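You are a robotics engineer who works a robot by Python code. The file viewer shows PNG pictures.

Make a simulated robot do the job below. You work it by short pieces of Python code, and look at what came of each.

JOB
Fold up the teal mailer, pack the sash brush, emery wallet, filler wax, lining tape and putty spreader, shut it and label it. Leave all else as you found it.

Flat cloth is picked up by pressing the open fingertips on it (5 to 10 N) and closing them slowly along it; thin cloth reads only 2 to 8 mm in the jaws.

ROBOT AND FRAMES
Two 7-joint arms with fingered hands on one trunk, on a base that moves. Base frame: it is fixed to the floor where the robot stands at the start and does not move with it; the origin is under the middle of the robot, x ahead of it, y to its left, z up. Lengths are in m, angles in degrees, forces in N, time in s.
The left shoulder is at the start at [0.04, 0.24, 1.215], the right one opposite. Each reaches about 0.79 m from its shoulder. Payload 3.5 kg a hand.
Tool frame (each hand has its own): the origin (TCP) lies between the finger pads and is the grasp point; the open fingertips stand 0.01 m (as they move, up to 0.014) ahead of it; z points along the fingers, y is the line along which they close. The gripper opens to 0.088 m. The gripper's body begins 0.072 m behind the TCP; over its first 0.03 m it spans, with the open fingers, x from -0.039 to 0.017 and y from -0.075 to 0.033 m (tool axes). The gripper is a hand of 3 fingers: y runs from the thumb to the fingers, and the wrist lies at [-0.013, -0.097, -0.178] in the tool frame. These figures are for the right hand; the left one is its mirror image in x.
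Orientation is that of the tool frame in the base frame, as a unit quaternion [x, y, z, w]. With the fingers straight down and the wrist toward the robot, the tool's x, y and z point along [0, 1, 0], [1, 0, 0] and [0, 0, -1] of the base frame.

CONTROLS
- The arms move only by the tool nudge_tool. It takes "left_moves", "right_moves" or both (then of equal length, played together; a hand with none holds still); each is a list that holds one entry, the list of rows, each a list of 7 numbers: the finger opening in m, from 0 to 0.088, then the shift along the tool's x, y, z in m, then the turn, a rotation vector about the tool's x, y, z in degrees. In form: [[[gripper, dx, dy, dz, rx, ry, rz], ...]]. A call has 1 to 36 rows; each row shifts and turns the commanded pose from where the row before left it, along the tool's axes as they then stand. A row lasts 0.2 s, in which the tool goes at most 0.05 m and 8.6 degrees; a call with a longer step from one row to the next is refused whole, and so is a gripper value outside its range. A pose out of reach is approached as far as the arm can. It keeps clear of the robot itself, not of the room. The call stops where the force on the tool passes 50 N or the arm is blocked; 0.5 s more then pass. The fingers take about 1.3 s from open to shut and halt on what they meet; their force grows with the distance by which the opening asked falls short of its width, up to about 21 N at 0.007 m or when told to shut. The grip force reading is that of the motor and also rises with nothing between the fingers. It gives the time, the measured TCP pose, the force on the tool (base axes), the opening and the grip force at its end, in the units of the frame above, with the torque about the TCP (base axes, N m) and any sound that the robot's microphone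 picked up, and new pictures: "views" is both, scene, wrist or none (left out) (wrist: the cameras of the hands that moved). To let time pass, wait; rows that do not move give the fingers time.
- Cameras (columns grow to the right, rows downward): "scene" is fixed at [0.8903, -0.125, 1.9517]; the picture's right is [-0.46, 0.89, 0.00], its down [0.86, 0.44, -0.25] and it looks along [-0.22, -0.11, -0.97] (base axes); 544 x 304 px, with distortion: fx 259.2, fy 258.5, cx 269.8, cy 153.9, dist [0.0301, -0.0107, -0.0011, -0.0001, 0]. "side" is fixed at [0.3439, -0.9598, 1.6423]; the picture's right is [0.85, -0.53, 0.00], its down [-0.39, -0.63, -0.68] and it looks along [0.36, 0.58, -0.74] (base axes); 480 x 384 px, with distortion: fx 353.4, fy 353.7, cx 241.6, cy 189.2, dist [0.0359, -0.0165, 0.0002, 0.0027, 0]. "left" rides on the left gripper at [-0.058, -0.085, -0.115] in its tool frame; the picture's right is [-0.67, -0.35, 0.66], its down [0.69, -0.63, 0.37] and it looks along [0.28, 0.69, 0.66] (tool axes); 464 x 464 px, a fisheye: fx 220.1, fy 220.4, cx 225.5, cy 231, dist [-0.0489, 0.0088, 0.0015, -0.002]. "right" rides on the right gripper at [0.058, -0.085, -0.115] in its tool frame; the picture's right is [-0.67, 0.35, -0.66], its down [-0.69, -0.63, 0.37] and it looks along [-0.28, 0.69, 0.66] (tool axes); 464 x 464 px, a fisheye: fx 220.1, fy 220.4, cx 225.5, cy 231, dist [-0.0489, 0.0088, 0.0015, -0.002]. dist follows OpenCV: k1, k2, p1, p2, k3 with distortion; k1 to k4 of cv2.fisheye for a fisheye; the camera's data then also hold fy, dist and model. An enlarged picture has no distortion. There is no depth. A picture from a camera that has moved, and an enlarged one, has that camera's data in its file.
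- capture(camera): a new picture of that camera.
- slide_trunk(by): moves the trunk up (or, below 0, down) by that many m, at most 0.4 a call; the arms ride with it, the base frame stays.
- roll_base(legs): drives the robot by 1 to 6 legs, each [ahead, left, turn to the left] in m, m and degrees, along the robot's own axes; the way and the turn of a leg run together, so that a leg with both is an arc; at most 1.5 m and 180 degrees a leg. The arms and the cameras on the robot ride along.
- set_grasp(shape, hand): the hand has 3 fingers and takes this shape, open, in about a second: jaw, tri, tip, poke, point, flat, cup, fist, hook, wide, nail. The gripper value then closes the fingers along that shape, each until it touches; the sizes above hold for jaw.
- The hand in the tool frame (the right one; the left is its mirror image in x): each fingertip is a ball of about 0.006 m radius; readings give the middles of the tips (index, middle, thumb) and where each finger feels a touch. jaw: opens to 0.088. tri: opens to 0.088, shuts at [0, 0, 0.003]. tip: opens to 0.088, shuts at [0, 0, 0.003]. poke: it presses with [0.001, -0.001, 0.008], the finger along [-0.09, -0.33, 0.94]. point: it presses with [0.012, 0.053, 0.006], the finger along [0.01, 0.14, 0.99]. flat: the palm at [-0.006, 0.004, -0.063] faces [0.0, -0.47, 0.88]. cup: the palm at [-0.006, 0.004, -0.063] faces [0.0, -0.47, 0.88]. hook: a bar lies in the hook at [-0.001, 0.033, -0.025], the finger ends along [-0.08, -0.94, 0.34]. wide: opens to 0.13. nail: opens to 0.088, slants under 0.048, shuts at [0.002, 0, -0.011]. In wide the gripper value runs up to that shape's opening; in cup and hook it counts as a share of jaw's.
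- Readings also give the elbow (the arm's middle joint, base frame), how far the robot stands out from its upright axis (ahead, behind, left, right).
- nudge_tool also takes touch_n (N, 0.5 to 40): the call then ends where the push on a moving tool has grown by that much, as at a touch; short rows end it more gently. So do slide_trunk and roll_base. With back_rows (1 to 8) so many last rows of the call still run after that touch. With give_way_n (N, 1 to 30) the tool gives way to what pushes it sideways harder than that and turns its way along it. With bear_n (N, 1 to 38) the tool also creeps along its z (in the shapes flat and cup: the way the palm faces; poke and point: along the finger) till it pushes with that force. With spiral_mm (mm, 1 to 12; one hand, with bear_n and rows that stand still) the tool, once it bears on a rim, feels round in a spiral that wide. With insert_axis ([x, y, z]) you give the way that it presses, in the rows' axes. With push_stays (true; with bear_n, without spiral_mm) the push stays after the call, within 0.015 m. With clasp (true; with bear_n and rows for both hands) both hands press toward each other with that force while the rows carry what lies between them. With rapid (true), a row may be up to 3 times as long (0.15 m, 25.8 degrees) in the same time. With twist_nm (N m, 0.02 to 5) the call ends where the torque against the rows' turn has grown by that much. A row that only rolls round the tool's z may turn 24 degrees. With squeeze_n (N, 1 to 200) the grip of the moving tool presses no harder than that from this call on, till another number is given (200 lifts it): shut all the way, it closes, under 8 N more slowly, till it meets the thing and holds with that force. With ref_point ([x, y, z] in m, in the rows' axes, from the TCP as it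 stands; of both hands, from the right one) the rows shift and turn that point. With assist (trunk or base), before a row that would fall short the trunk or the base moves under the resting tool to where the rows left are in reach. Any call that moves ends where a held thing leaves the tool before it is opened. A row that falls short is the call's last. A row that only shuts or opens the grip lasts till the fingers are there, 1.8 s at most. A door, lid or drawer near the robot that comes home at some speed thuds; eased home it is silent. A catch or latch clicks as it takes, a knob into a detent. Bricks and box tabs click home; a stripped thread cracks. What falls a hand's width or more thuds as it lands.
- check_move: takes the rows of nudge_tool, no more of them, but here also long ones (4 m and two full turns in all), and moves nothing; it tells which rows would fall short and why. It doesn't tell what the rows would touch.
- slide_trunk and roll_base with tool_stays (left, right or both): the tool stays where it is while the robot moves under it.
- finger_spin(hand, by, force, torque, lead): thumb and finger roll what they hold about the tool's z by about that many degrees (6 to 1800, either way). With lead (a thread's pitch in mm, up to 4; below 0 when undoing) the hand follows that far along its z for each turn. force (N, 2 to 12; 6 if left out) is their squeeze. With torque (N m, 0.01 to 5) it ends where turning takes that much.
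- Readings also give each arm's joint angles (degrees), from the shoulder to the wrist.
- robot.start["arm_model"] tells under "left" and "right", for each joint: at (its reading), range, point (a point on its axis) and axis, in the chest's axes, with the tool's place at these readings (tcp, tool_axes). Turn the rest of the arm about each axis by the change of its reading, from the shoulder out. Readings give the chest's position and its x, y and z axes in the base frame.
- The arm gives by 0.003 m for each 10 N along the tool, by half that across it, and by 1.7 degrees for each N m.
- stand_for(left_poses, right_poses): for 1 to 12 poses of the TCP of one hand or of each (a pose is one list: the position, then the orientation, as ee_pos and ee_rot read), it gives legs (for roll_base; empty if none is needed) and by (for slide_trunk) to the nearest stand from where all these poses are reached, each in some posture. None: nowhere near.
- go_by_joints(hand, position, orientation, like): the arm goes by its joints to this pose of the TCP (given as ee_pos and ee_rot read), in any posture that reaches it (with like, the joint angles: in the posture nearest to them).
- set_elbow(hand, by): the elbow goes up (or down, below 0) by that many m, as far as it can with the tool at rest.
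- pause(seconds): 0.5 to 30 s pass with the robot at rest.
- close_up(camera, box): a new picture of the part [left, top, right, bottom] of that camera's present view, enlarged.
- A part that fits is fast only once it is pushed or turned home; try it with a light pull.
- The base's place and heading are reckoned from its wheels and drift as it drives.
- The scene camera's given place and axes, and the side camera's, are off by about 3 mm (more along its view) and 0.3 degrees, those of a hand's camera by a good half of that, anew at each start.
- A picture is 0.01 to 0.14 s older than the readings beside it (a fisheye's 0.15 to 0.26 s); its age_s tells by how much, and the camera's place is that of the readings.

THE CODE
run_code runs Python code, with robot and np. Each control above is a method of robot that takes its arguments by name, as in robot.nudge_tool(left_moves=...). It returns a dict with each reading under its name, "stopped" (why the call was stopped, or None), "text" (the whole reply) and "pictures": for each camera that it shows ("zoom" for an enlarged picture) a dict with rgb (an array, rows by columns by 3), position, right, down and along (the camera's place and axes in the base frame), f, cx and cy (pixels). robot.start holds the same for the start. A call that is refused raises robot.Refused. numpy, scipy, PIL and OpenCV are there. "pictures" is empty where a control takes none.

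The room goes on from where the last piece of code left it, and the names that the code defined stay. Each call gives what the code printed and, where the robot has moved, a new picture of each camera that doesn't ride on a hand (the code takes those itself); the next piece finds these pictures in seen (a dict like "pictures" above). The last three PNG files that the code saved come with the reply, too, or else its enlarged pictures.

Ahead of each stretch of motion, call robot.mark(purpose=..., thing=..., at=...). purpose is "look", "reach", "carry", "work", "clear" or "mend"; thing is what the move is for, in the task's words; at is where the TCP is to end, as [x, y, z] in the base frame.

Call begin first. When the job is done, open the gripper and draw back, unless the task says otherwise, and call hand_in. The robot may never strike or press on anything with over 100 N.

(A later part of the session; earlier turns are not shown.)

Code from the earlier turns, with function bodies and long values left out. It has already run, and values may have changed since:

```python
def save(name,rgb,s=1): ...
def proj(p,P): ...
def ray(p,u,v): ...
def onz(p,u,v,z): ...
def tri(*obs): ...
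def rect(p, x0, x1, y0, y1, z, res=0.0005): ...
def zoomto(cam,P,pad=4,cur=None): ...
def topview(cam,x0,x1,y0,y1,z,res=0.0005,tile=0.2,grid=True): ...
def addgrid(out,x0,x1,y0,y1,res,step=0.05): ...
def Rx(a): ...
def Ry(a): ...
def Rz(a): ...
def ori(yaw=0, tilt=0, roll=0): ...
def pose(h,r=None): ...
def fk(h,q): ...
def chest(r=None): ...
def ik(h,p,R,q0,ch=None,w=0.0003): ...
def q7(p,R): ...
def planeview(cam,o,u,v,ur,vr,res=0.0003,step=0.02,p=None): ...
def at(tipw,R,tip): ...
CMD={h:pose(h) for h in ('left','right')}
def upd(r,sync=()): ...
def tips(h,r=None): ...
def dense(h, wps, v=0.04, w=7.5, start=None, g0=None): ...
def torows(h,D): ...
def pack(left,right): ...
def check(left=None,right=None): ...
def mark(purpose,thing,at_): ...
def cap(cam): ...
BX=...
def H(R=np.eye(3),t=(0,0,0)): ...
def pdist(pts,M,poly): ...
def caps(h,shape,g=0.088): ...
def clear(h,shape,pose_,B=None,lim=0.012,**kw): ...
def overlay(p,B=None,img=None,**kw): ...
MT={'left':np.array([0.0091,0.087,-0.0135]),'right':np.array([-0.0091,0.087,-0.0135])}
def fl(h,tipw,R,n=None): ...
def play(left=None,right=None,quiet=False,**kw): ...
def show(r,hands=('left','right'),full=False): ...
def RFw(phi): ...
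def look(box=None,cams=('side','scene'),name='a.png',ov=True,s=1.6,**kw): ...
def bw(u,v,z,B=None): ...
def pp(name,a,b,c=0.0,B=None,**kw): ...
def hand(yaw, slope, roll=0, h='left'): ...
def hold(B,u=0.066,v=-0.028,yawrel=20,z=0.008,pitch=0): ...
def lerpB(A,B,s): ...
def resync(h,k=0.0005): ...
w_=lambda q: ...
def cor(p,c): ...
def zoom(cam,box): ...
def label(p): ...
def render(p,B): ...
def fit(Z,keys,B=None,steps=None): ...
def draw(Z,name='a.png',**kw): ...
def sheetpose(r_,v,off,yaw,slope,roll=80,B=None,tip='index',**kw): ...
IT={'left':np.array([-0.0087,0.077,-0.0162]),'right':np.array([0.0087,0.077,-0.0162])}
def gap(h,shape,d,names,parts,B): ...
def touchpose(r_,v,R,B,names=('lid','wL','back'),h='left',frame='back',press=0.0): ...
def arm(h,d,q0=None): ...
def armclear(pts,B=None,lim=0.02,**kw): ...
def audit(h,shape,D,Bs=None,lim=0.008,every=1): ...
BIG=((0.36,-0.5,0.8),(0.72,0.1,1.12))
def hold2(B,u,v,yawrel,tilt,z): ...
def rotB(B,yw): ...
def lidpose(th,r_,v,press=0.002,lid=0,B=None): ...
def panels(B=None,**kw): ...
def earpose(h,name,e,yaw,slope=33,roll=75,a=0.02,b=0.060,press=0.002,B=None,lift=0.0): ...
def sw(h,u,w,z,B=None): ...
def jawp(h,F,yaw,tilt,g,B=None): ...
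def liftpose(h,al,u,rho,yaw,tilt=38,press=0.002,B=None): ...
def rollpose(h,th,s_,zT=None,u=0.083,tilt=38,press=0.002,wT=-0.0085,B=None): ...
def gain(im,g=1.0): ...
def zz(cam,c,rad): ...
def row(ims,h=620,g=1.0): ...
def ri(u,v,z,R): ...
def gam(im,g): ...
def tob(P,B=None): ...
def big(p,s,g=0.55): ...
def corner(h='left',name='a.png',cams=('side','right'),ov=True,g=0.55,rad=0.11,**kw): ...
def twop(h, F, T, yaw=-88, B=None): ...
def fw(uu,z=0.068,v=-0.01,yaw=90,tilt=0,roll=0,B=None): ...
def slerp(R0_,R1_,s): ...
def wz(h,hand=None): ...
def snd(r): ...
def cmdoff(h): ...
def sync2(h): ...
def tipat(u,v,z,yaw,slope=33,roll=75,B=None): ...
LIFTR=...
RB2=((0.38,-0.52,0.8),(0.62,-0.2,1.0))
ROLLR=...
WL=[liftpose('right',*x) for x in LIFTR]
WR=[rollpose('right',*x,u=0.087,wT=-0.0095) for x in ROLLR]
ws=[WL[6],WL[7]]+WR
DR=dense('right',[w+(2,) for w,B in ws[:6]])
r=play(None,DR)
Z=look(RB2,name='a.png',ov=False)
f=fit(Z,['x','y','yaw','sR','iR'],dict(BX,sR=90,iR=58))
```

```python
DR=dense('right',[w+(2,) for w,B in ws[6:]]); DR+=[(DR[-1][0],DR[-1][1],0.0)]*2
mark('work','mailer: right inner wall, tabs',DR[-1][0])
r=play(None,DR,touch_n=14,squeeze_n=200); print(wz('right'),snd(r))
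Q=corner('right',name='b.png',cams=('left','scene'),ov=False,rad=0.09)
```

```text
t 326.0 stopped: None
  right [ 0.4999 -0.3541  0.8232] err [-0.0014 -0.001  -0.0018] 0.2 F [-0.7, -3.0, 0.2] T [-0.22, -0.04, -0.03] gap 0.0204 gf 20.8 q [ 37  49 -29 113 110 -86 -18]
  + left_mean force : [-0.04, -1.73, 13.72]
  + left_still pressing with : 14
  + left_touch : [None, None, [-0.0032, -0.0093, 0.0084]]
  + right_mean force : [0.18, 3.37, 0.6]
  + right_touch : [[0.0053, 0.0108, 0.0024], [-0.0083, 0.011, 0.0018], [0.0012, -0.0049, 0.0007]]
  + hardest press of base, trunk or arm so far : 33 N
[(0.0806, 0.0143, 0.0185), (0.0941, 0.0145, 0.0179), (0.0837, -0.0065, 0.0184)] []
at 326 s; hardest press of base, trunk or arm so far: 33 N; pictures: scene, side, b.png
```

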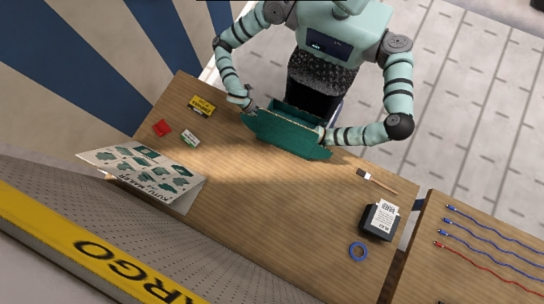

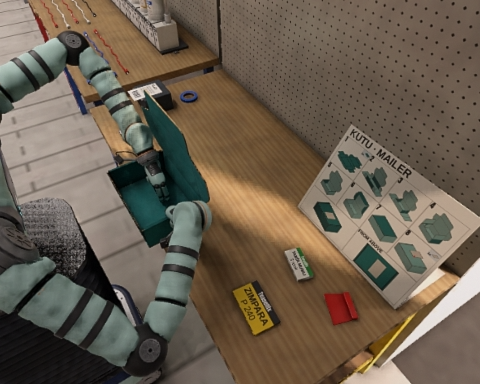

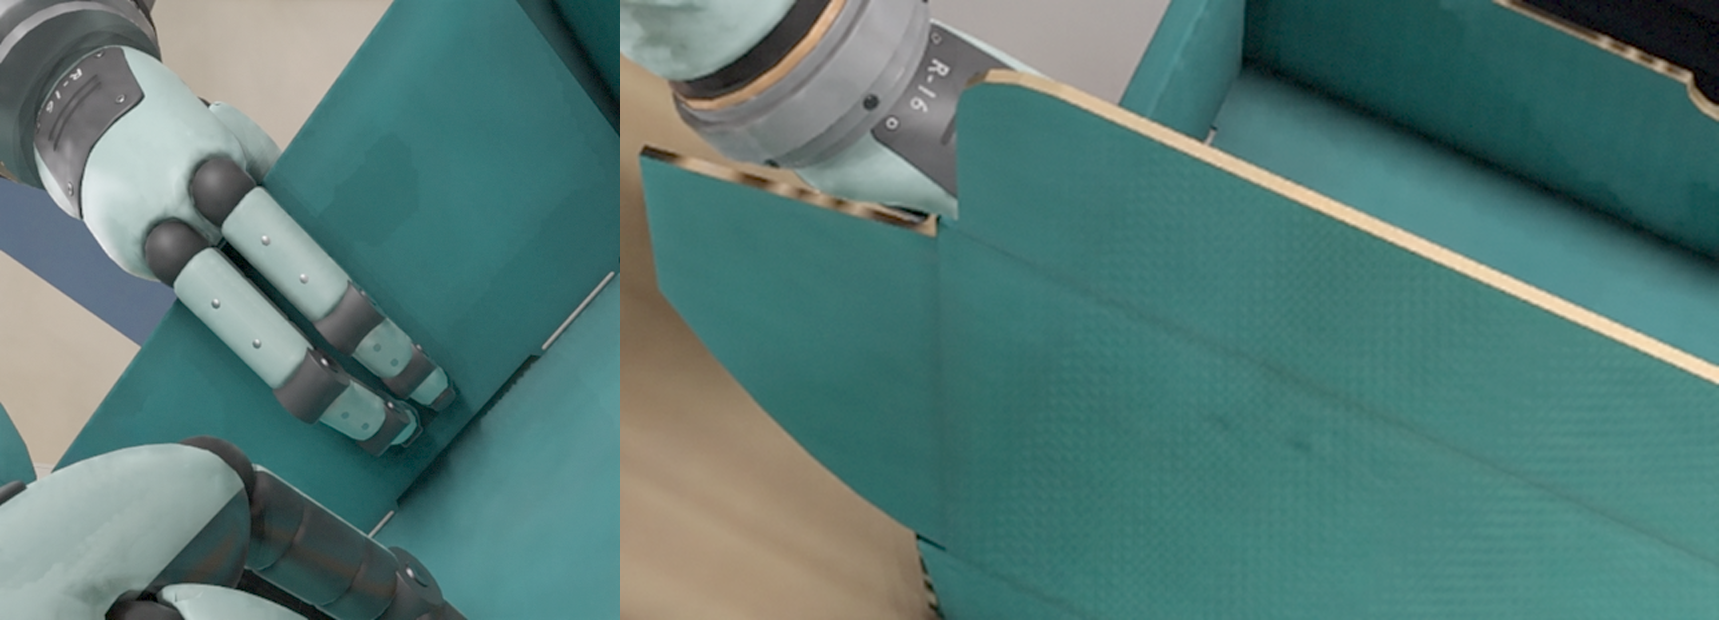

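```python
r=upd(robot.pause(seconds=0.6)); show(r,('right',)); print(wz('right'),r['right_fingertips'])
A=big(zz('left',sw('right',0.045,0.01,0.005),0.035),1.4,0.6); Bq=big(zz('scene',sw('right',0.03,0.005,0.04),0.045),1.9,0.6)
save('b.png',row([overlay(A,sR=90,iR=180),overlay(Bq,sR=90,iR=180)],h=620))
```

```text
t 326.9 stopped: None
  right [ 0.4988 -0.3557  0.8236] err [-0.0025 -0.0026 -0.0014] 0.3 F [-0.6, -2.1, 0.8] T [0.0, 0.01, 0.05] gap 0.0113 gf 20.7 q [ 37  49 -29 113 111 -86 -18]
  + left_mean force : [-0.37, -2.16, 15.42]
  + left_still pressing with : 14
  + left_touch : [None, None, [-0.0025, -0.0099, 0.0106]]
  + right_mean force : [0.18, -3.36, 0.25]
  + right_touch : [[0.0039, 0.0064, 0.0023], [-0.0101, 0.0086, 0.002], [0.0015, -0.0025, -0.0004]]
  + hardest press of base, trunk or arm so far : 33 N
[(0.08, 0.0079, 0.0182), (0.0943, 0.0088, 0.0169), (0.0828, -0.0064, 0.0187)] [[0.0043, 0.0093, 0.0018], [-0.01, 0.0106, 0.0032], [0.001, -0.0047, -0.0001]]
at 327 s; hardest press of base, trunk or arm so far: 33 N; pictures: scene, side, b.png
```

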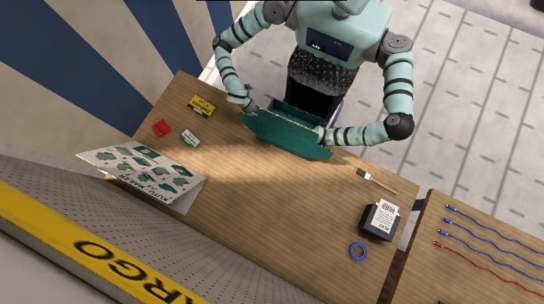

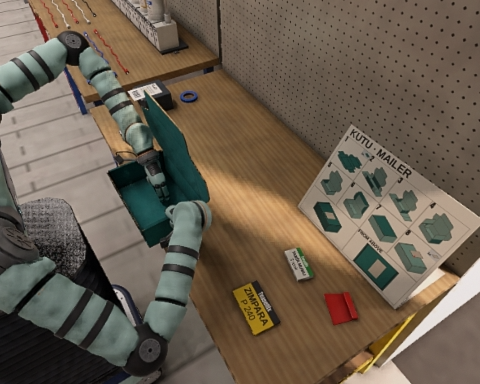

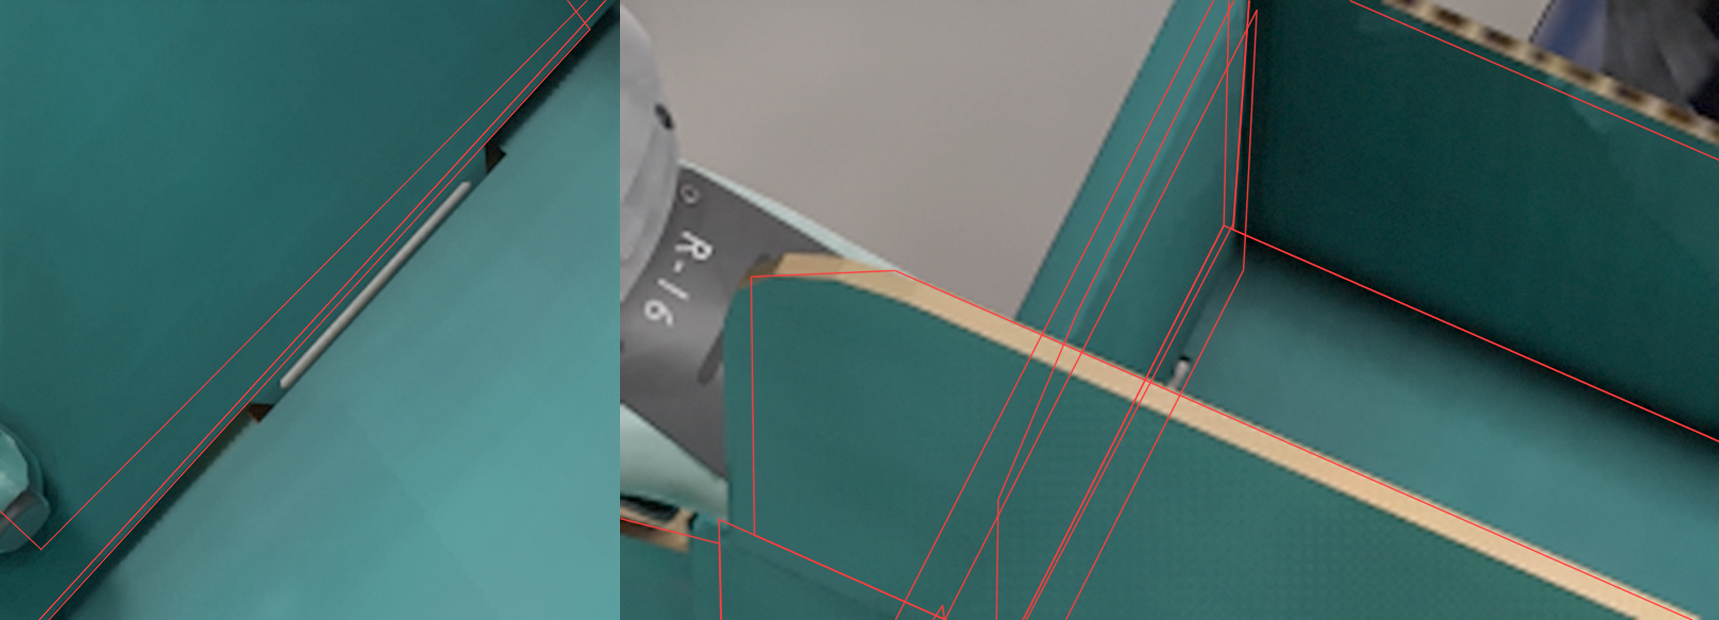

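```python
c0=(CMD['right'][0]+np.array([0,-0.002,0]),ori(90+BX['yaw'],3),0.0)
r=play(None,[c0]*10,bear_n=28,squeeze_n=8); print(wz('right'),snd(r))
A=big(zz('left',sw('right',0.045,0.01,0.005),0.035),1.4,0.6); Bq=big(zz('scene',sw('right',0.03,0.005,0.04),0.045),1.9,0.6)
save('b.png',row([A['rgb'],Bq['rgb']],h=620))
```

```text
t 329.1 stopped: None
  right [ 0.4995 -0.3521  0.8131] err [-0.0018  0.003  -0.0119] 0.4 F [-0.3, 1.0, 27.9] T [-0.25, 0.04, -0.02] gap 0.0113 gf 8.0 q [ 39  48 -31 111 110 -87 -18]
  + left_mean force : [0.86, -3.0, 14.97]
  + left_still pressing with : 14
  + left_touch : [None, None, [-0.0036, -0.0091, 0.0088]]
  + right_mean force : [-0.22, 0.88, 21.35]
  + right_touch : [[0.0043, 0.005, 0.0025], [-0.0087, 0.005, 0.0016], [0.0006, -0.0042, 0.0024]]
  + heard : click, click
  + hardest press of base, trunk or arm so far : 33 N
[(0.0801, 0.0109, 0.007), (0.0941, 0.0123, 0.0072), (0.0838, -0.0059, 0.0057)] ['heard: click, click']
at 329 s; hardest press of base, trunk or arm so far: 33 N; pictures: scene, side, b.png
```

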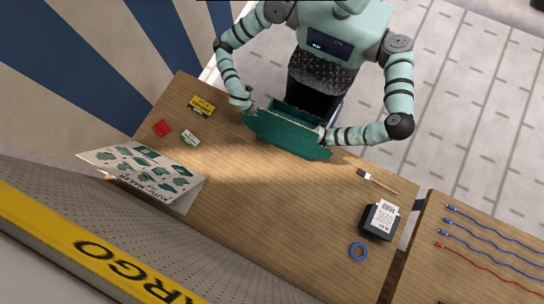

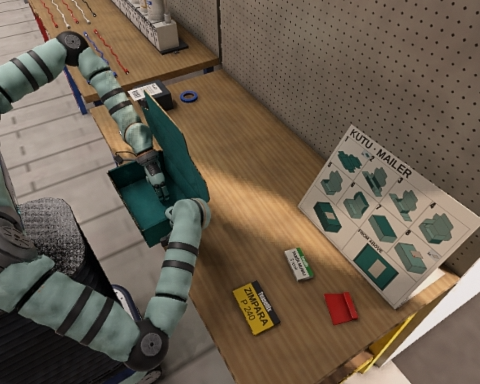

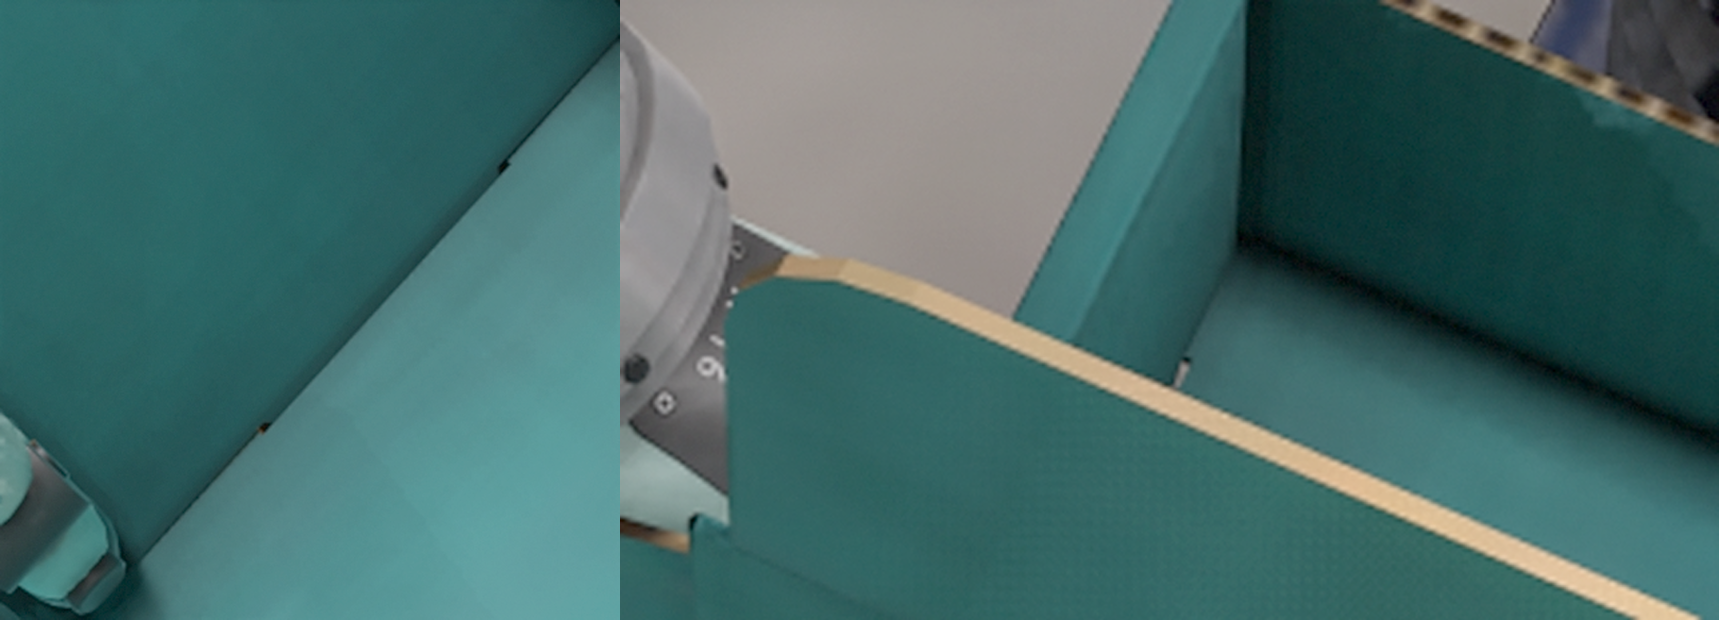

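```python
BX.update(sR=90,iR=180,eFR=90,eBR=90,front=88,back=88)
Z=look(BIG,name='a.png',ov=False)
f=fit(Z,['x','y','yaw','back','lid'],dict(BX)); draw(Z,'a.png',**f); BX.update(f)
sync2('right'); print(CMD['right'][0]-pose('right')[0])
WG=[(0,101,62),(15,99,64),(30,96,66),(45,93,68),(60,89,70),(75,85,70),(90,81,70),(105,77,70),(120,72,70),(135,67,70),(150,62,70)]
def wingpath(h,B0=None,lead=5):
    B0=B0 or BX; n='wL' if h=='left' else 'wR'; out=[]
    for e,y,ro in WG:
        B=dict(B0,lid=B0['lid']+lead*min(1,e/15)*max(0,1-e/110))
        out.append(earpose(h,n,e,-y,slope=20,roll=ro,a=0.064,b=0.053,B=B))
    return out
Ww=wingpath('right'); print([tob(w[0]+w[1]@MT['right']).round(3) for w,B in Ww[::2]])
audit('right','flat',[w for w,B in Ww],[B for w,B in Ww])
pm,Rm=pose('right'); Rc=CMD['right'][1]
pre=tipat(0.17,-0.225,0.145,98,slope=20,roll=60)
out=dense('right',[(pm,Rc,0.0,1),(pm,Rc,0.032,1),(pm+np.array([0,0,0.06]),Rc,0.032,2),(pm+np.array([0,-0.008,0.10]),slerp(Rc,pre[1],0.08),0.032),
   (bw(0.09,-0.21,0.135),slerp(Rc,pre[1],0.45),0.06),pre],v=0.045,w=8)
audit('right','jaw',out[2:],lim=0.01); check(None,out+dense('right',[w for w,B in Ww],start=pre[:2],w=8))
```

```text
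fit {'x': 0.4106, 'y': -0.2289, 'yaw': 2.1, 'back': 87.7, 'lid': 8.2} 4439 3919
[-0.0002 -0.0028 -0.0095]
[array([ 0.185, -0.175,  0.146]), array([ 0.147, -0.172,  0.14 ]), array([ 0.125, -0.153,  0.138]), array([ 0.116, -0.126,  0.138]), array([ 0.122, -0.099,  0.139]), array([ 0.139, -0.078,  0.141])]
0 ['index-wR -2', 'middle-wR 7'] [] [  50   47   -9   73  162 -136   36] 0.004 elb [ 0.36 -0.64  0.97]
1 ['index-wR -3', 'middle-wR 3'] [] [  44   49   -7   81  162 -131   38] 0.004 elb [ 0.33 -0.66  0.96]
2 ['index-wR -3', 'middle-wR 1'] [] [  40   49   -6   86  162 -128   41] 0.002 elb [ 0.32 -0.67  0.95]
3 ['index-wR -2', 'middle-wR 0'] [] [  36   49   -4   90  162 -125   45] 0.001 elb [ 0.31 -0.67  0.94]
4 ['index-wR -3', 'middle-wR -2'] [] [  32   47   -2   96  159 -120   48] 0.0 elb [ 0.29 -0.67  0.93]
5 ['index-wR -2', 'middle-wR -3'] [] [  29   45    0  103  152 -114   50] 0.0 elb [ 0.27 -0.66  0.92]
6 ['index-wR -1', 'middle-wR -3'] [] [  26   42    2  109  146 -110   53] 0.0 elb [ 0.26 -0.66  0.9 ]
7 ['index-wR 1', 'middle-wR -3'] [] [  24   40    3  114  139 -105   56] 0.0 elb [ 0.26 -0.65  0.89]
8 ['index-wR 2', 'middle-wR -3'] [] [  23   37    3  118  131 -101   59] 0.0 elb [ 0.25 -0.63  0.88]
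9 ['index-wR 3', 'middle-wR -3'] [] [ 22  33   3 122 123 -98  63] 0.0 elb [ 0.25 -0.62  0.87]
10 ['index-wR 4', 'middle-wR -3'] [] [ 22  30   2 125 114 -95  68] 0.0 elb [ 0.25 -0.61  0.86]
0 ['thumb-sR 9'] [] [ 41  51 -31 113 113 -88 -14] 0.0 elb [ 0.32 -0.66  0.95]
1 ['thumb-sR 9'] [] [ 45  53 -30 115 117 -90 -11] 0.0 elb [ 0.33 -0.67  0.97]
2 [] [] [ 50  57 -29 114 126 -92  -6] 0.0 elb [ 0.34 -0.67  1.  ]
3 [] [] [ 50  60 -29 109 135 -94  -6] 0.0 elb [ 0.34 -0.69  1.01]
4 [] [] [ 50  63 -29 104 144 -97  -5] 0.0 elb [ 0.33 -0.69  1.02]
5 [] [] [  50   65  -30   99  153 -102   -4] 0.0 elb [ 0.33 -0.7   1.03]
6 [] [] [  52   66  -31   92  159 -106   -2] 0.0 elb [ 0.33 -0.7   1.04]
7 [] [] [  47   57  -19   86  162 -123   13] 0.0 elb [ 0.34 -0.68  1.  ]
8 [] [] [  45   54  -11   83  162 -130   22] 0.002 elb [ 0.33 -0.67  0.98]
9 [] [] [  44   53   -8   80  162 -131   27] 0.003 elb [ 0.33 -0.67  0.98]
10 [] [] [  43   53   -5   76  162 -134   32] 0.005 elb [ 0.33 -0.67  0.98]
check(25 rows): right hand would fall short: row 11, 12, 13 (row 11: joint 5 at its end (1 is at the shoulder); short by 0.011 m and 4.0 degrees; another posture of the arm reaches the last pose; with assist the robot looks for a place from which the rows are in reach)
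right fingertips at the last pose, as now bent (base frame): [[0.475, -0.319, 0.955], [0.478, -0.325, 0.942], [0.461, -0.329, 0.952]]
at 329 s; hardest press of base, trunk or arm so far: 33 N; pictures: scene, side, a.png
```

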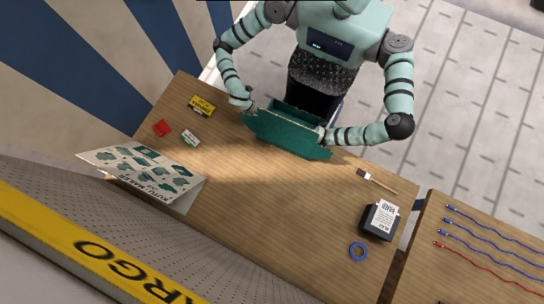

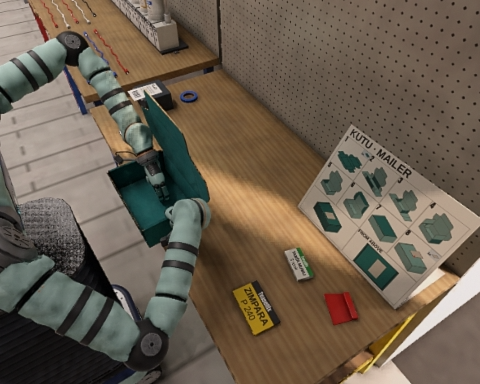

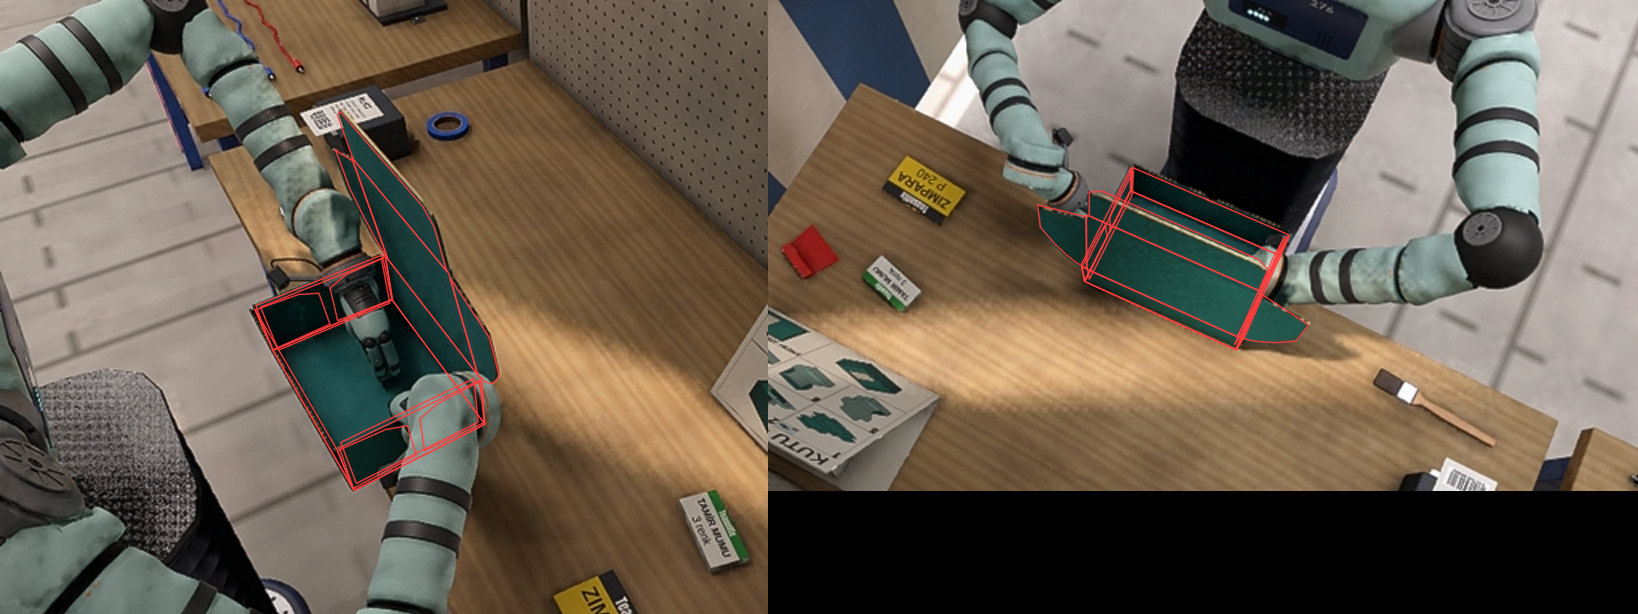

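```python
WG=[(0,99,44),(15,97,48),(30,95,53),(45,92,58),(60,89,63),(75,85,67),(90,81,70),(105,77,70),(120,72,70),(135,67,70),(150,62,70)]
def wingpath(h,B0=None,lead=5,slope=27):
    B0=B0 or BX; n='wL' if h=='left' else 'wR'; out=[]
    for e,y,ro in WG:
        B=dict(B0,lid=B0['lid']+lead*min(1,e/15)*max(0,1-e/110))
        out.append(earpose(h,n,e,-y,slope=slope,roll=ro,a=0.062,b=0.050,B=B))
    return out
Ww=wingpath('right'); print([tob(w[0]+w[1]@MT['right']).round(3) for w,B in Ww[::2]],[tob(w[0]+w[1]@IT['right']).round(3) for w,B in Ww[::2]])
audit('right','flat',[w for w,B in Ww],[B for w,B in Ww])
pre=tipat(0.175,-0.222,0.143,96,slope=27,roll=42)
out=dense('right',[(pm,Rc,0.0,1),(pm,Rc,0.032,1),(pm+np.array([0,0,0.06]),Rc,0.032,2),(pm+np.array([0,-0.008,0.10]),slerp(Rc,pre[1],0.08),0.032),
   (bw(0.095,-0.21,0.125),slerp(Rc,pre[1],0.45),0.06),pre],v=0.045,w=8)
beh=tipat(0.202,-0.205,0.143,99,slope=27,roll=44); beh2=tipat(0.198,-0.175,0.143,99,slope=27,roll=44)
audit('right','jaw',out[2:],lim=0.012); audit('right','flat',[pre,beh,beh2],lim=0.012); check(None,out+dense('right',[beh,beh2]+[w for w,B in Ww],start=pre[:2],w=8))
```

```text
[array([ 0.189, -0.172,  0.144]), array([ 0.152, -0.171,  0.139]), array([ 0.129, -0.153,  0.136]), array([ 0.119, -0.126,  0.136]), array([ 0.124, -0.101,  0.137]), array([ 0.141, -0.081,  0.139])] [array([ 0.174, -0.178,  0.157]), array([ 0.139, -0.176,  0.154]), array([ 0.117, -0.155,  0.153]), array([ 0.109, -0.126,  0.154]), array([ 0.114, -0.099,  0.155]), array([ 0.131, -0.077,  0.157])]
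0 ['index-wR -2'] [] [  55   48  -16   69  162 -138   20] 0.0 elb [ 0.38 -0.64  1.  ]
1 ['index-wR -3', 'middle-wR 7'] [] [  50   52  -15   78  162 -132   24] 0.0 elb [ 0.35 -0.66  0.99]
2 ['index-wR -2', 'middle-wR 5'] [] [  45   53  -14   84  162 -127   29] 0.0 elb [ 0.33 -0.67  0.98]
3 ['index-wR -2', 'middle-wR 3'] [] [  41   55  -11   91  159 -121   34] 0.0 elb [ 0.32 -0.68  0.97]
4 ['index-wR -3', 'middle-wR 0'] [] [  36   55  -10   98  155 -114   40] 0.0 elb [ 0.3  -0.69  0.97]
5 ['index-wR -2', 'middle-wR -1'] [] [  33   55   -8  105  150 -107   45] 0.0 elb [ 0.29 -0.69  0.96]
6 ['index-wR -3', 'middle-wR -3'] [] [  30   54   -7  110  145 -100   51] 0.0 elb [ 0.28 -0.69  0.95]
7 ['index-wR -1', 'middle-wR -3'] [] [ 29  52  -6 115 138 -96  54] 0.0 elb [ 0.27 -0.68  0.94]
8 ['index-wR 0', 'middle-wR -3'] [] [ 28  50  -6 119 131 -91  59] 0.0 elb [ 0.27 -0.68  0.93]
9 ['index-wR 1', 'middle-wR -3'] [] [ 28  48  -7 123 122 -86  65] 0.0 elb [ 0.27 -0.67  0.92]
10 ['index-wR 2', 'middle-wR -3'] [] [ 28  46  -8 125 114 -83  71] 0.0 elb [ 0.27 -0.66  0.92]
0 ['thumb-eFR 11', 'thumb-sR 9'] [] [ 41  51 -31 113 113 -88 -14] 0.0 elb [ 0.32 -0.66  0.95]
1 ['thumb-eFR 12', 'thumb-sR 9'] [] [ 45  53 -30 115 117 -90 -11] 0.0 elb [ 0.33 -0.67  0.97]
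2 [] [] [ 49  57 -29 115 125 -92  -6] 0.0 elb [ 0.34 -0.67  1.  ]
3 [] [] [ 48  61 -27 109 136 -95  -8] 0.0 elb [ 0.33 -0.69  1.01]
4 [] [] [ 48  65 -27 102 146 -99  -8] 0.0 elb [ 0.32 -0.7   1.03]
5 [] [] [  50   66  -29   93  154 -105   -8] 0.0 elb [ 0.33 -0.7   1.04]
6 [] [] [  53   66  -32   82  162 -112   -5] 0.0 elb [ 0.34 -0.7   1.04]
7 [] [] [  49   55  -12   73  162 -136   16] 0.001 elb [ 0.34 -0.67  1.  ]
0 [] [] [  49   55  -12   73  162 -136   16] 0.001 elb [ 0.34 -0.67  1.  ]
1 [] [] [  57   50  -15   63  162 -142   18] 0.002 elb [ 0.38 -0.64  1.01]
2 ['index-wR 7', 'thumb-wR 12'] [] [  57   47  -16   66  162 -140   20] 0.0 elb [ 0.38 -0.63  1.  ]
check(23 rows): right hand would fall short: row 10, 11 (row 10: joint 5 at its end (1 is at the shoulder); short by 0.011 m and 2.0 degrees; another posture of the arm reaches the last pose; with assist the robot looks for a place from which the rows are in reach)
right fingertips at the last pose, as now bent (base frame): [[0.478, -0.321, 0.959], [0.48, -0.328, 0.947], [0.463, -0.33, 0.958]]
at 329 s; hardest press of base, trunk or arm so far: 33 N; pictures: scene, side
```

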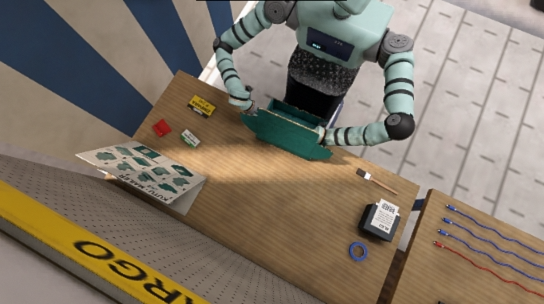

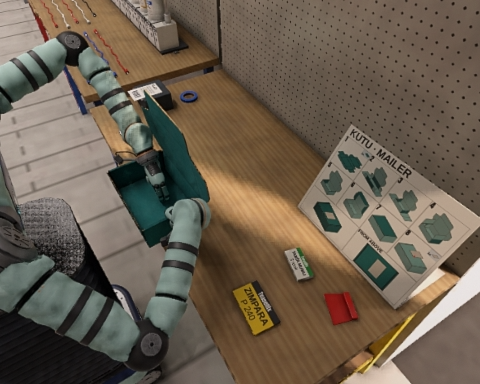

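```python
import io,contextlib
def chk(L=None,R=None):
    with contextlib.redirect_stdout(io.StringIO()): rr=check(L,R)
    return rr['text'].split('\n')[0][:150]
for slope,ro0,y0 in [(38,55,97),(38,65,97),(45,60,98),(45,70,100),(33,55,92),(38,45,95)]:
    WG=[(e,y+(y0-99)*max(0,1-e/75),70+(ro0-70)*max(0,1-e/75)) for e,y in [(0,99),(15,97),(30,95),(45,92),(60,89),(75,85),(90,81),(105,77),(120,72),(135,67),(150,62)]]
    Ww=wingpath('right',slope=slope)
    pre=tipat(0.17,-0.218,0.143,y0-6,slope=slope,roll=ro0); beh=tipat(0.198,-0.203,0.143,y0-2,slope=slope,roll=ro0); beh2=tipat(0.195,-0.175,0.143,y0,slope=slope,roll=ro0)
    out=dense('right',[(pm,Rc,0.0,1),(pm,Rc,0.032,1),(pm+np.array([0,0,0.06]),Rc,0.032,2),(pm+np.array([0,-0.008,0.10]),slerp(Rc,pre[1],0.08),0.032),(bw(0.095,-0.2,0.135),slerp(Rc,pre[1],0.45),0.06),pre],v=0.045,w=8)
    print(slope,ro0,y0,chk(None,out+dense('right',[beh,beh2]+[w for w,B in Ww],start=pre[:2],w=8)))
    print('   ',[clear('right','flat',w,B,lim=0.008) for w,B in [(pre,BX),(beh,BX),(beh2,BX),Ww[0],Ww[3],Ww[-1]]])
```

```text
38 55 97 every row is in reach
    [[], [], ['index-wR 5', 'thumb-wR -4'], ['index-wR -3', 'thumb-wR 3'], ['index-wR -3', 'middle-wR 4', 'thumb-wR 1'], ['index-wR -0', 'middle-wR -3']]
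38 65 97 right hand would fall short: row 14 (row 14: joint 5 at its end (1 is at the shoulder); short by 0.021 m and 3.0 degrees; another posture of the arm r
    [[], [], ['index-wR 8', 'thumb-wR -4'], ['index-wR -2', 'middle-wR 7', 'thumb-wR -2'], ['index-wR -2', 'middle-wR 4', 'thumb-wR 1'], ['index-wR -0', 'middle-wR -3']]
45 60 98 every row is in reach
    [[], [], ['index-wR 6', 'thumb-wR -8'], ['index-wR -3', 'thumb-wR -0'], ['index-wR -2', 'middle-wR 6', 'thumb-wR -3'], ['index-wR -2', 'middle-wR -3']]
45 70 100 right hand would fall short: row 15 (row 15: joint 5 at its end (1 is at the shoulder); short by 0.034 m and 5.0 degrees; another posture of the arm r
    [[], [], ['thumb-wR -1'], ['index-wR -3', 'middle-wR 6', 'thumb-wR -5'], ['index-wR -3', 'middle-wR 5', 'thumb-wR -2'], ['index-wR -2', 'middle-wR -3']]
33 55 92 every row is in reach
    [[], [], ['index-wR 5', 'thumb-wR -1'], ['index-wR -3', 'thumb-wR 5'], ['index-wR -2', 'middle-wR 4', 'thumb-wR 4'], ['index-wR 1', 'middle-wR -3']]
38 45 95 every row is in reach
    [[], [], ['index-wR 3', 'thumb-wR 3'], ['index-wR -3', 'thumb-wR 8'], ['index-wR -2', 'middle-wR 5', 'thumb-wR 2'], ['index-wR -0', 'middle-wR -3']]
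at 329 s; hardest press of base, trunk or arm so far: 33 N; pictures: scene, side
```

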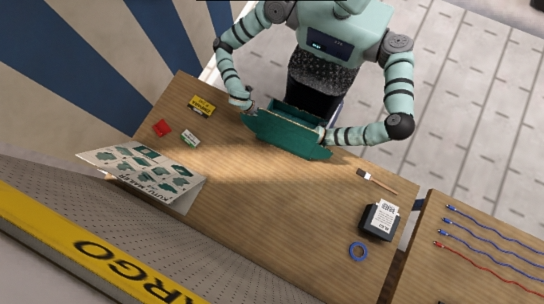

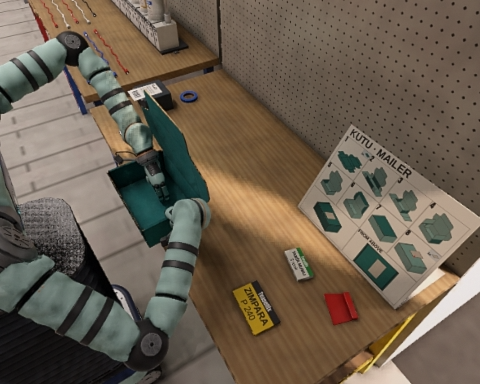

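```python
def wingplan(h,slope,ro0,y0,B0=None,a=0.062,b=0.053,lead=5):
    B0=B0 or BX; n='wL' if h=='left' else 'wR'; out=[]; s=1 if h=='left' else -1
    for e,y in [(0,99),(15,97),(30,95),(45,92),(60,89),(75,85),(90,81),(105,77),(120,72),(135,67),(150,62)]:
        k=max(0,1-e/75); B=dict(B0,lid=B0['lid']+lead*min(1,e/15)*max(0,1-e/110))
        out.append(earpose(h,n,e,-(y+(y0-99)*k),slope=slope,roll=68+(ro0-68)*k,a=a,b=b,B=B))
    P=out[0][0]; d=lambda du,dv,dy:(P[0]+Rz(B0['yaw'])@np.array([du,s*dv,0]),P[1],0.088)
    return [d(-0.015,0.048,0),d(0.010,0.032,0),d(0.008,0.0,0)],out
for slope,ro0,y0 in [(30,48,92),(28,45,90),(30,42,93),(33,48,92)]:
    app,Ww=wingplan('right',slope,ro0,y0); pre=app[0]
    out=dense('right',[(pm,Rc,0.0,1),(pm,Rc,0.032,1),(pm+np.array([0,0,0.06]),Rc,0.032,2),(pm+np.array([0,-0.008,0.10]),slerp(Rc,pre[1],0.08),0.032),(bw(0.095,-0.2,0.135),slerp(Rc,pre[1],0.45),0.06),pre],v=0.045,w=8)
    print(slope,ro0,y0,chk(None,out+dense('right',app[1:]+[w for w,B in Ww],start=pre[:2],w=8)))
    print('   ',[clear('right','flat',w,B,lim=0.01) for w,B in [(x,BX) for x in app]+[Ww[0],Ww[3],Ww[-1]]])
```

```text
30 48 92 every row is in reach
    [[], [], ['index-wR 6', 'thumb-wR 4'], ['index-wR -2'], ['index-wR -3', 'middle-wR 3', 'thumb-wR 10'], ['index-wR 2', 'middle-wR -3']]
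28 45 90 every row is in reach
    [[], [], ['index-wR 6', 'thumb-wR 6'], ['index-wR -2'], ['index-wR -3', 'middle-wR 3'], ['index-wR 3', 'middle-wR -3']]
30 42 93 every row is in reach
    [[], [], ['index-wR 6', 'thumb-wR 8'], ['index-wR -2'], ['index-wR -2', 'middle-wR 4'], ['index-wR 2', 'middle-wR -3']]
33 48 92 every row is in reach
    [[], [], ['index-wR 6', 'thumb-wR 2'], ['index-wR -2', 'thumb-wR 9'], ['index-wR -2', 'middle-wR 4', 'thumb-wR 8'], ['index-wR 1', 'middle-wR -3']]
at 329 s; hardest press of base, trunk or arm so far: 33 N; pictures: scene, side
```

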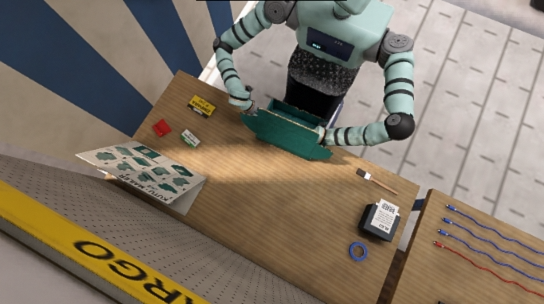

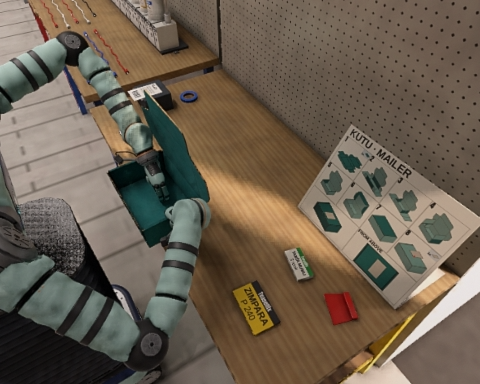

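```python
app,Ww=wingplan('right',29,44,92); pre=app[0]
out=dense('right',[(pm,Rc,0.0,1),(pm,Rc,0.032,1),(pm+np.array([0,0,0.06]),Rc,0.032,2),(pm+np.array([0,-0.008,0.10]),slerp(Rc,pre[1],0.08),0.032),(bw(0.095,-0.2,0.135),slerp(Rc,pre[1],0.45),0.06),pre],v=0.045,w=8)
print([clear('right','jaw',d,lim=0.006) for d in out[3:]])
mark('reach','mailer: right wing of the lid',app[-1][0])
r=play(None,out,quiet=True); print(r['stopped'],snd(r))
r=upd(robot.set_grasp(shape='flat',hand='right'))
r=play(None,dense('right',app[1:],v=0.03),quiet=True)
sync2('left')
r=play([(CMD['left'][0],CMD['left'][1],0.003)]*3,bear_n=21,push_stays=True); show(r,('right',))
Z=look(BIG,name='a.png',ov=False)
f=fit(Z,['x','y','yaw','back','lid'],dict(BX)); draw(Z,'a.png',**f)
```

```text
[[], [], [], [], [], [], [], []]
None []
t 335.8 stopped: None
  left [ 0.512  -0.2177  0.8144] err [-0.0006 -0.0012  0.0056] 0.1 F [0.4, 0.3, 19.7] T [0.17, 0.09, 0.0] gap 0.0072 gf 0.1 q [ 106   45 -120  107   -3    6   86]
  + left_mean force : [-0.01, -0.73, 17.04]
  + left_still pressing with : 21
  + left_touch : [None, None, [-0.002, -0.0102, 0.0091]]
  + right_mean force : [0.18, -0.16, 0.06]
  + hardest press of base, trunk or arm so far : 33 N
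t 335.8 stopped: None
  right [ 0.5672 -0.4703  0.9404] err [-0.0002  0.0002 -0.0002] 0.3 F [-0.4, 0.3, -0.9] T [0.01, 0.0, 0.0] gap 0.0 gf 0.0 q [  56   57  -26   75  158 -118   12]
  + left_mean force : [-0.01, -0.73, 17.04]
  + left_still pressing with : 21
  + left_touch : [None, None, [-0.002, -0.0102, 0.0091]]
  + right_mean force : [0.18, -0.16, 0.06]
  + hardest press of base, trunk or arm so far : 33 N
fit {'x': 0.4104, 'y': -0.2289, 'yaw': 2.1, 'back': 87.6, 'lid': 8.2} 3855 3807
at 336 s; hardest press of base, trunk or arm so far: 33 N; pictures: scene, side, a.png
```

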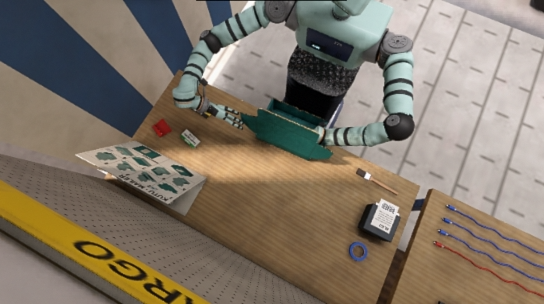

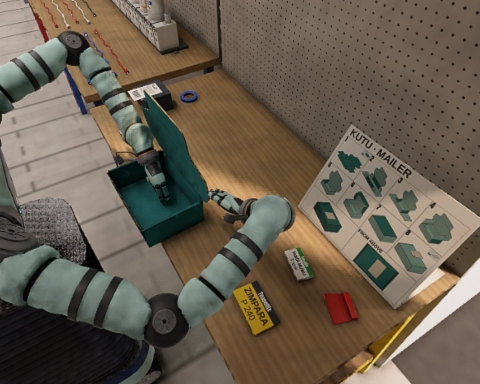

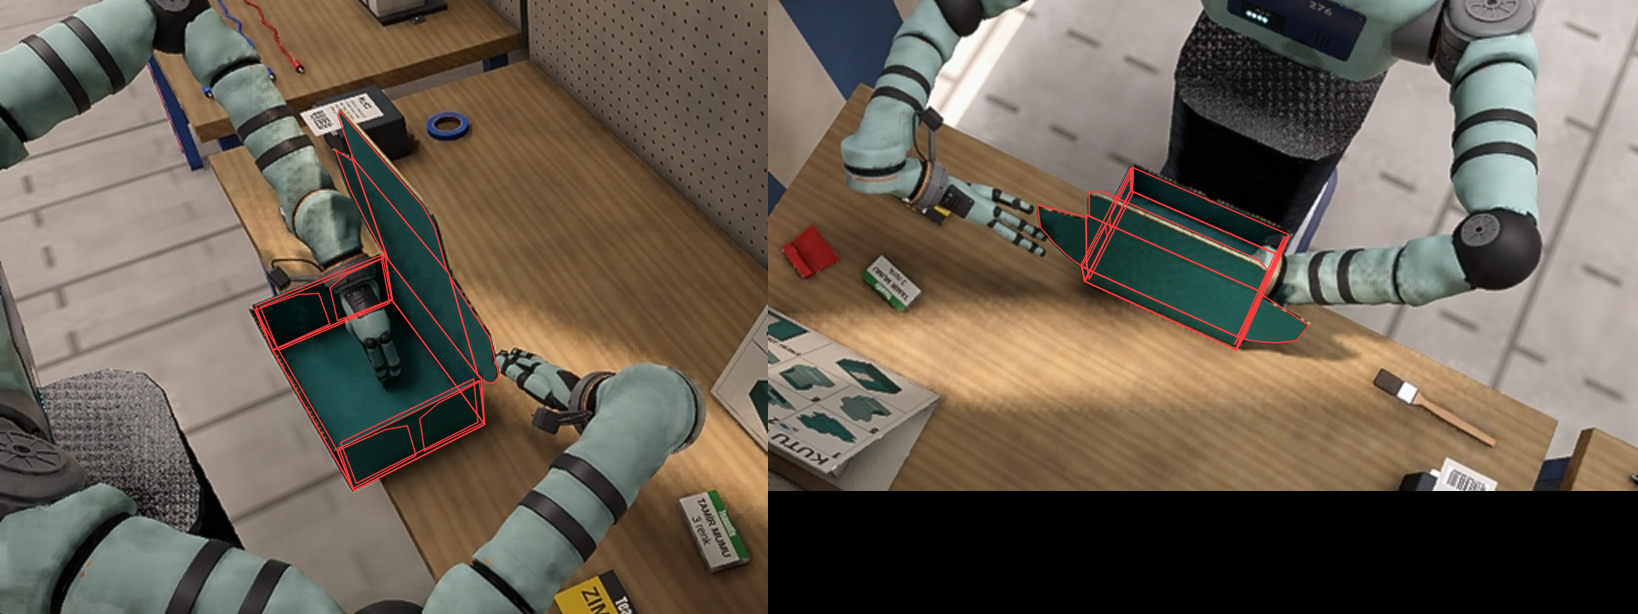

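```python
DR=dense('right',[Ww[0][0]]+[w+(2,) for w,B in Ww[1:4]])
mark('work','mailer: right wing of the lid',Ww[-1][0][0])
r=play(None,DR); show(r,('left',))
Z=look(BIG,name='a.png',ov=False)
f=fit(Z,['x','y','yaw','back','lid','wR'],dict(BX,wR=40,lid=12)); draw(Z,'a.png',**f)
```

```text
t 337.7 stopped: None
  right [ 0.4949 -0.4571  0.9451] err [ 0.0004 -0.0012 -0.001 ] 0.6 F [2.5, -1.5, -0.9] T [-0.04, 0.07, -0.22] gap 0.0 gf 0.0 q [  42   65  -22   96  158 -104   25]
  + left_still pressing with : 21
  + left_touch : [None, None, [-0.0037, -0.0104, 0.01]]
  + right_touch : [[0.0123, 0.0826, -0.0198], None, None]
  + hardest press of base, trunk or arm so far : 33 N
t 337.7 stopped: None
  left [ 0.5132 -0.2188  0.8143] err [ 0.0006 -0.0017  0.0099] 0.2 F [-1.0, 0.1, 20.3] T [0.18, 0.1, 0.01] gap 0.0026 gf 0.0 q [ 107   45 -120  107   -3    6   86]
  + left_still pressing with : 21
  + left_touch : [None, None, [-0.0037, -0.0104, 0.01]]
  + right_touch : [[0.0123, 0.0826, -0.0198], None, None]
  + hardest press of base, trunk or arm so far : 33 N
fit {'x': 0.4091, 'y': -0.2278, 'yaw': 1.9, 'back': 89.7, 'lid': 11.8, 'wR': 31.0} 7200 4544
at 338 s; hardest press of base, trunk or arm so far: 33 N; pictures: scene, side, a.png
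```

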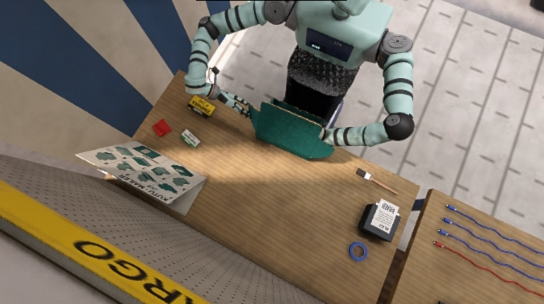

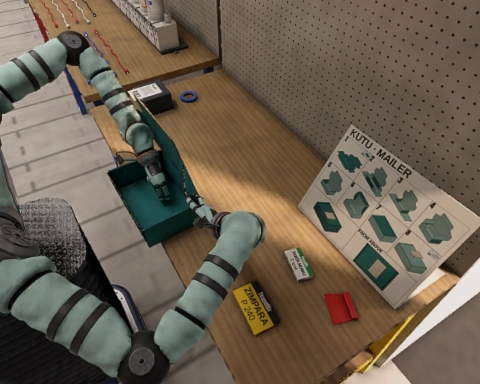

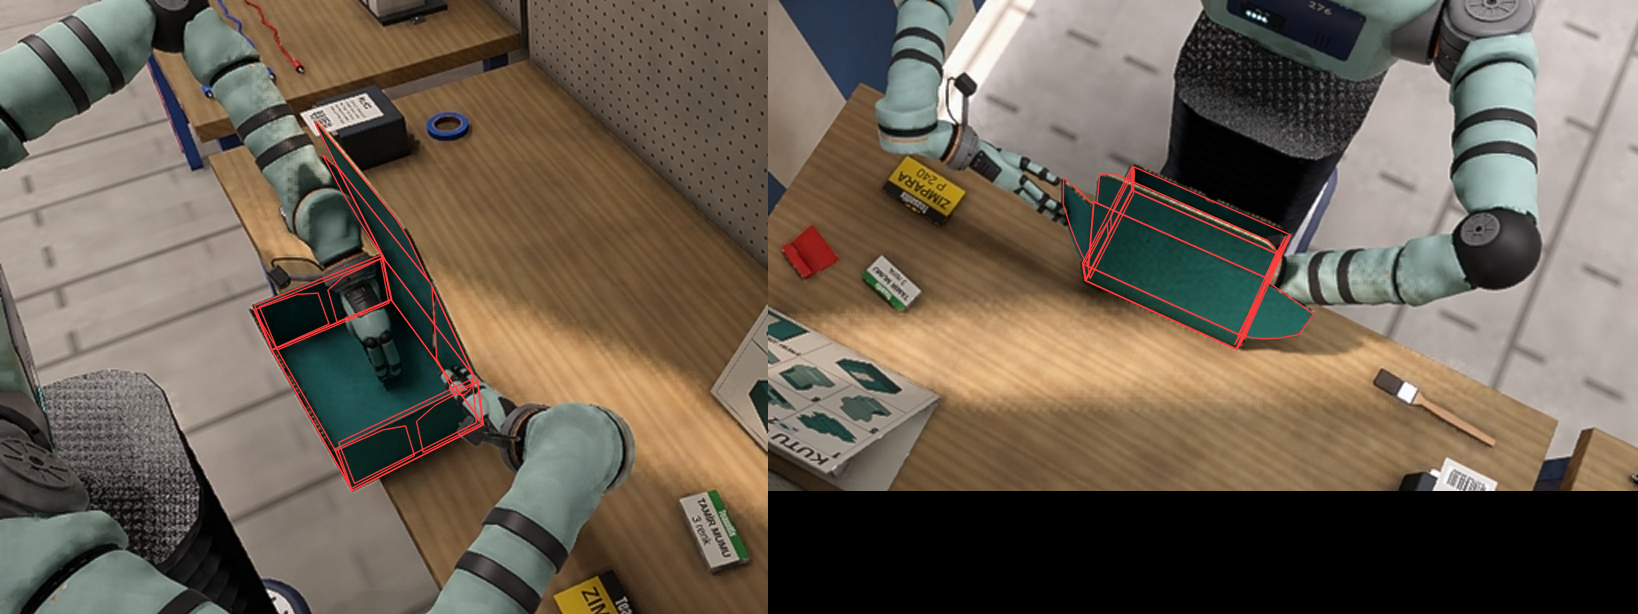

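```python
Bn=dict(BX,**f); p,R=pose('right'); T=p+R@np.array(r['right_touch'][0])
for e in (31,36,41):
    M=panels(Bn,wR=e)['wR'][0]; print(e,(M[:3,:3].T@(T-M[:3,3])).round(4))
A=big(zz('side',T,0.06),1.5,0.7); Bq=big(zz('scene',T,0.06),1.9,0.7)
save('a.png',np.hstack([overlay(A,Bn)[:570],overlay(Bq,Bn)[:570]]))
print([tob(w[0]+w[1]@IT['right']).round(3) for w,B in Ww[3:]])
```

```text
31 [ 0.0828 -0.0519 -0.0001]
36 [ 0.0828 -0.0517 -0.0047]
41 [ 0.0828 -0.0511 -0.0092]
[array([ 0.124, -0.169,  0.153]), array([ 0.115, -0.157,  0.153]), array([ 0.108, -0.142,  0.153]), array([ 0.106, -0.127,  0.153]), array([ 0.107, -0.111,  0.154]), array([ 0.111, -0.097,  0.155]), array([ 0.119, -0.084,  0.155]), array([ 0.129, -0.074,  0.157])]
at 338 s; hardest press of base, trunk or arm so far: 33 N; pictures: a.png
```

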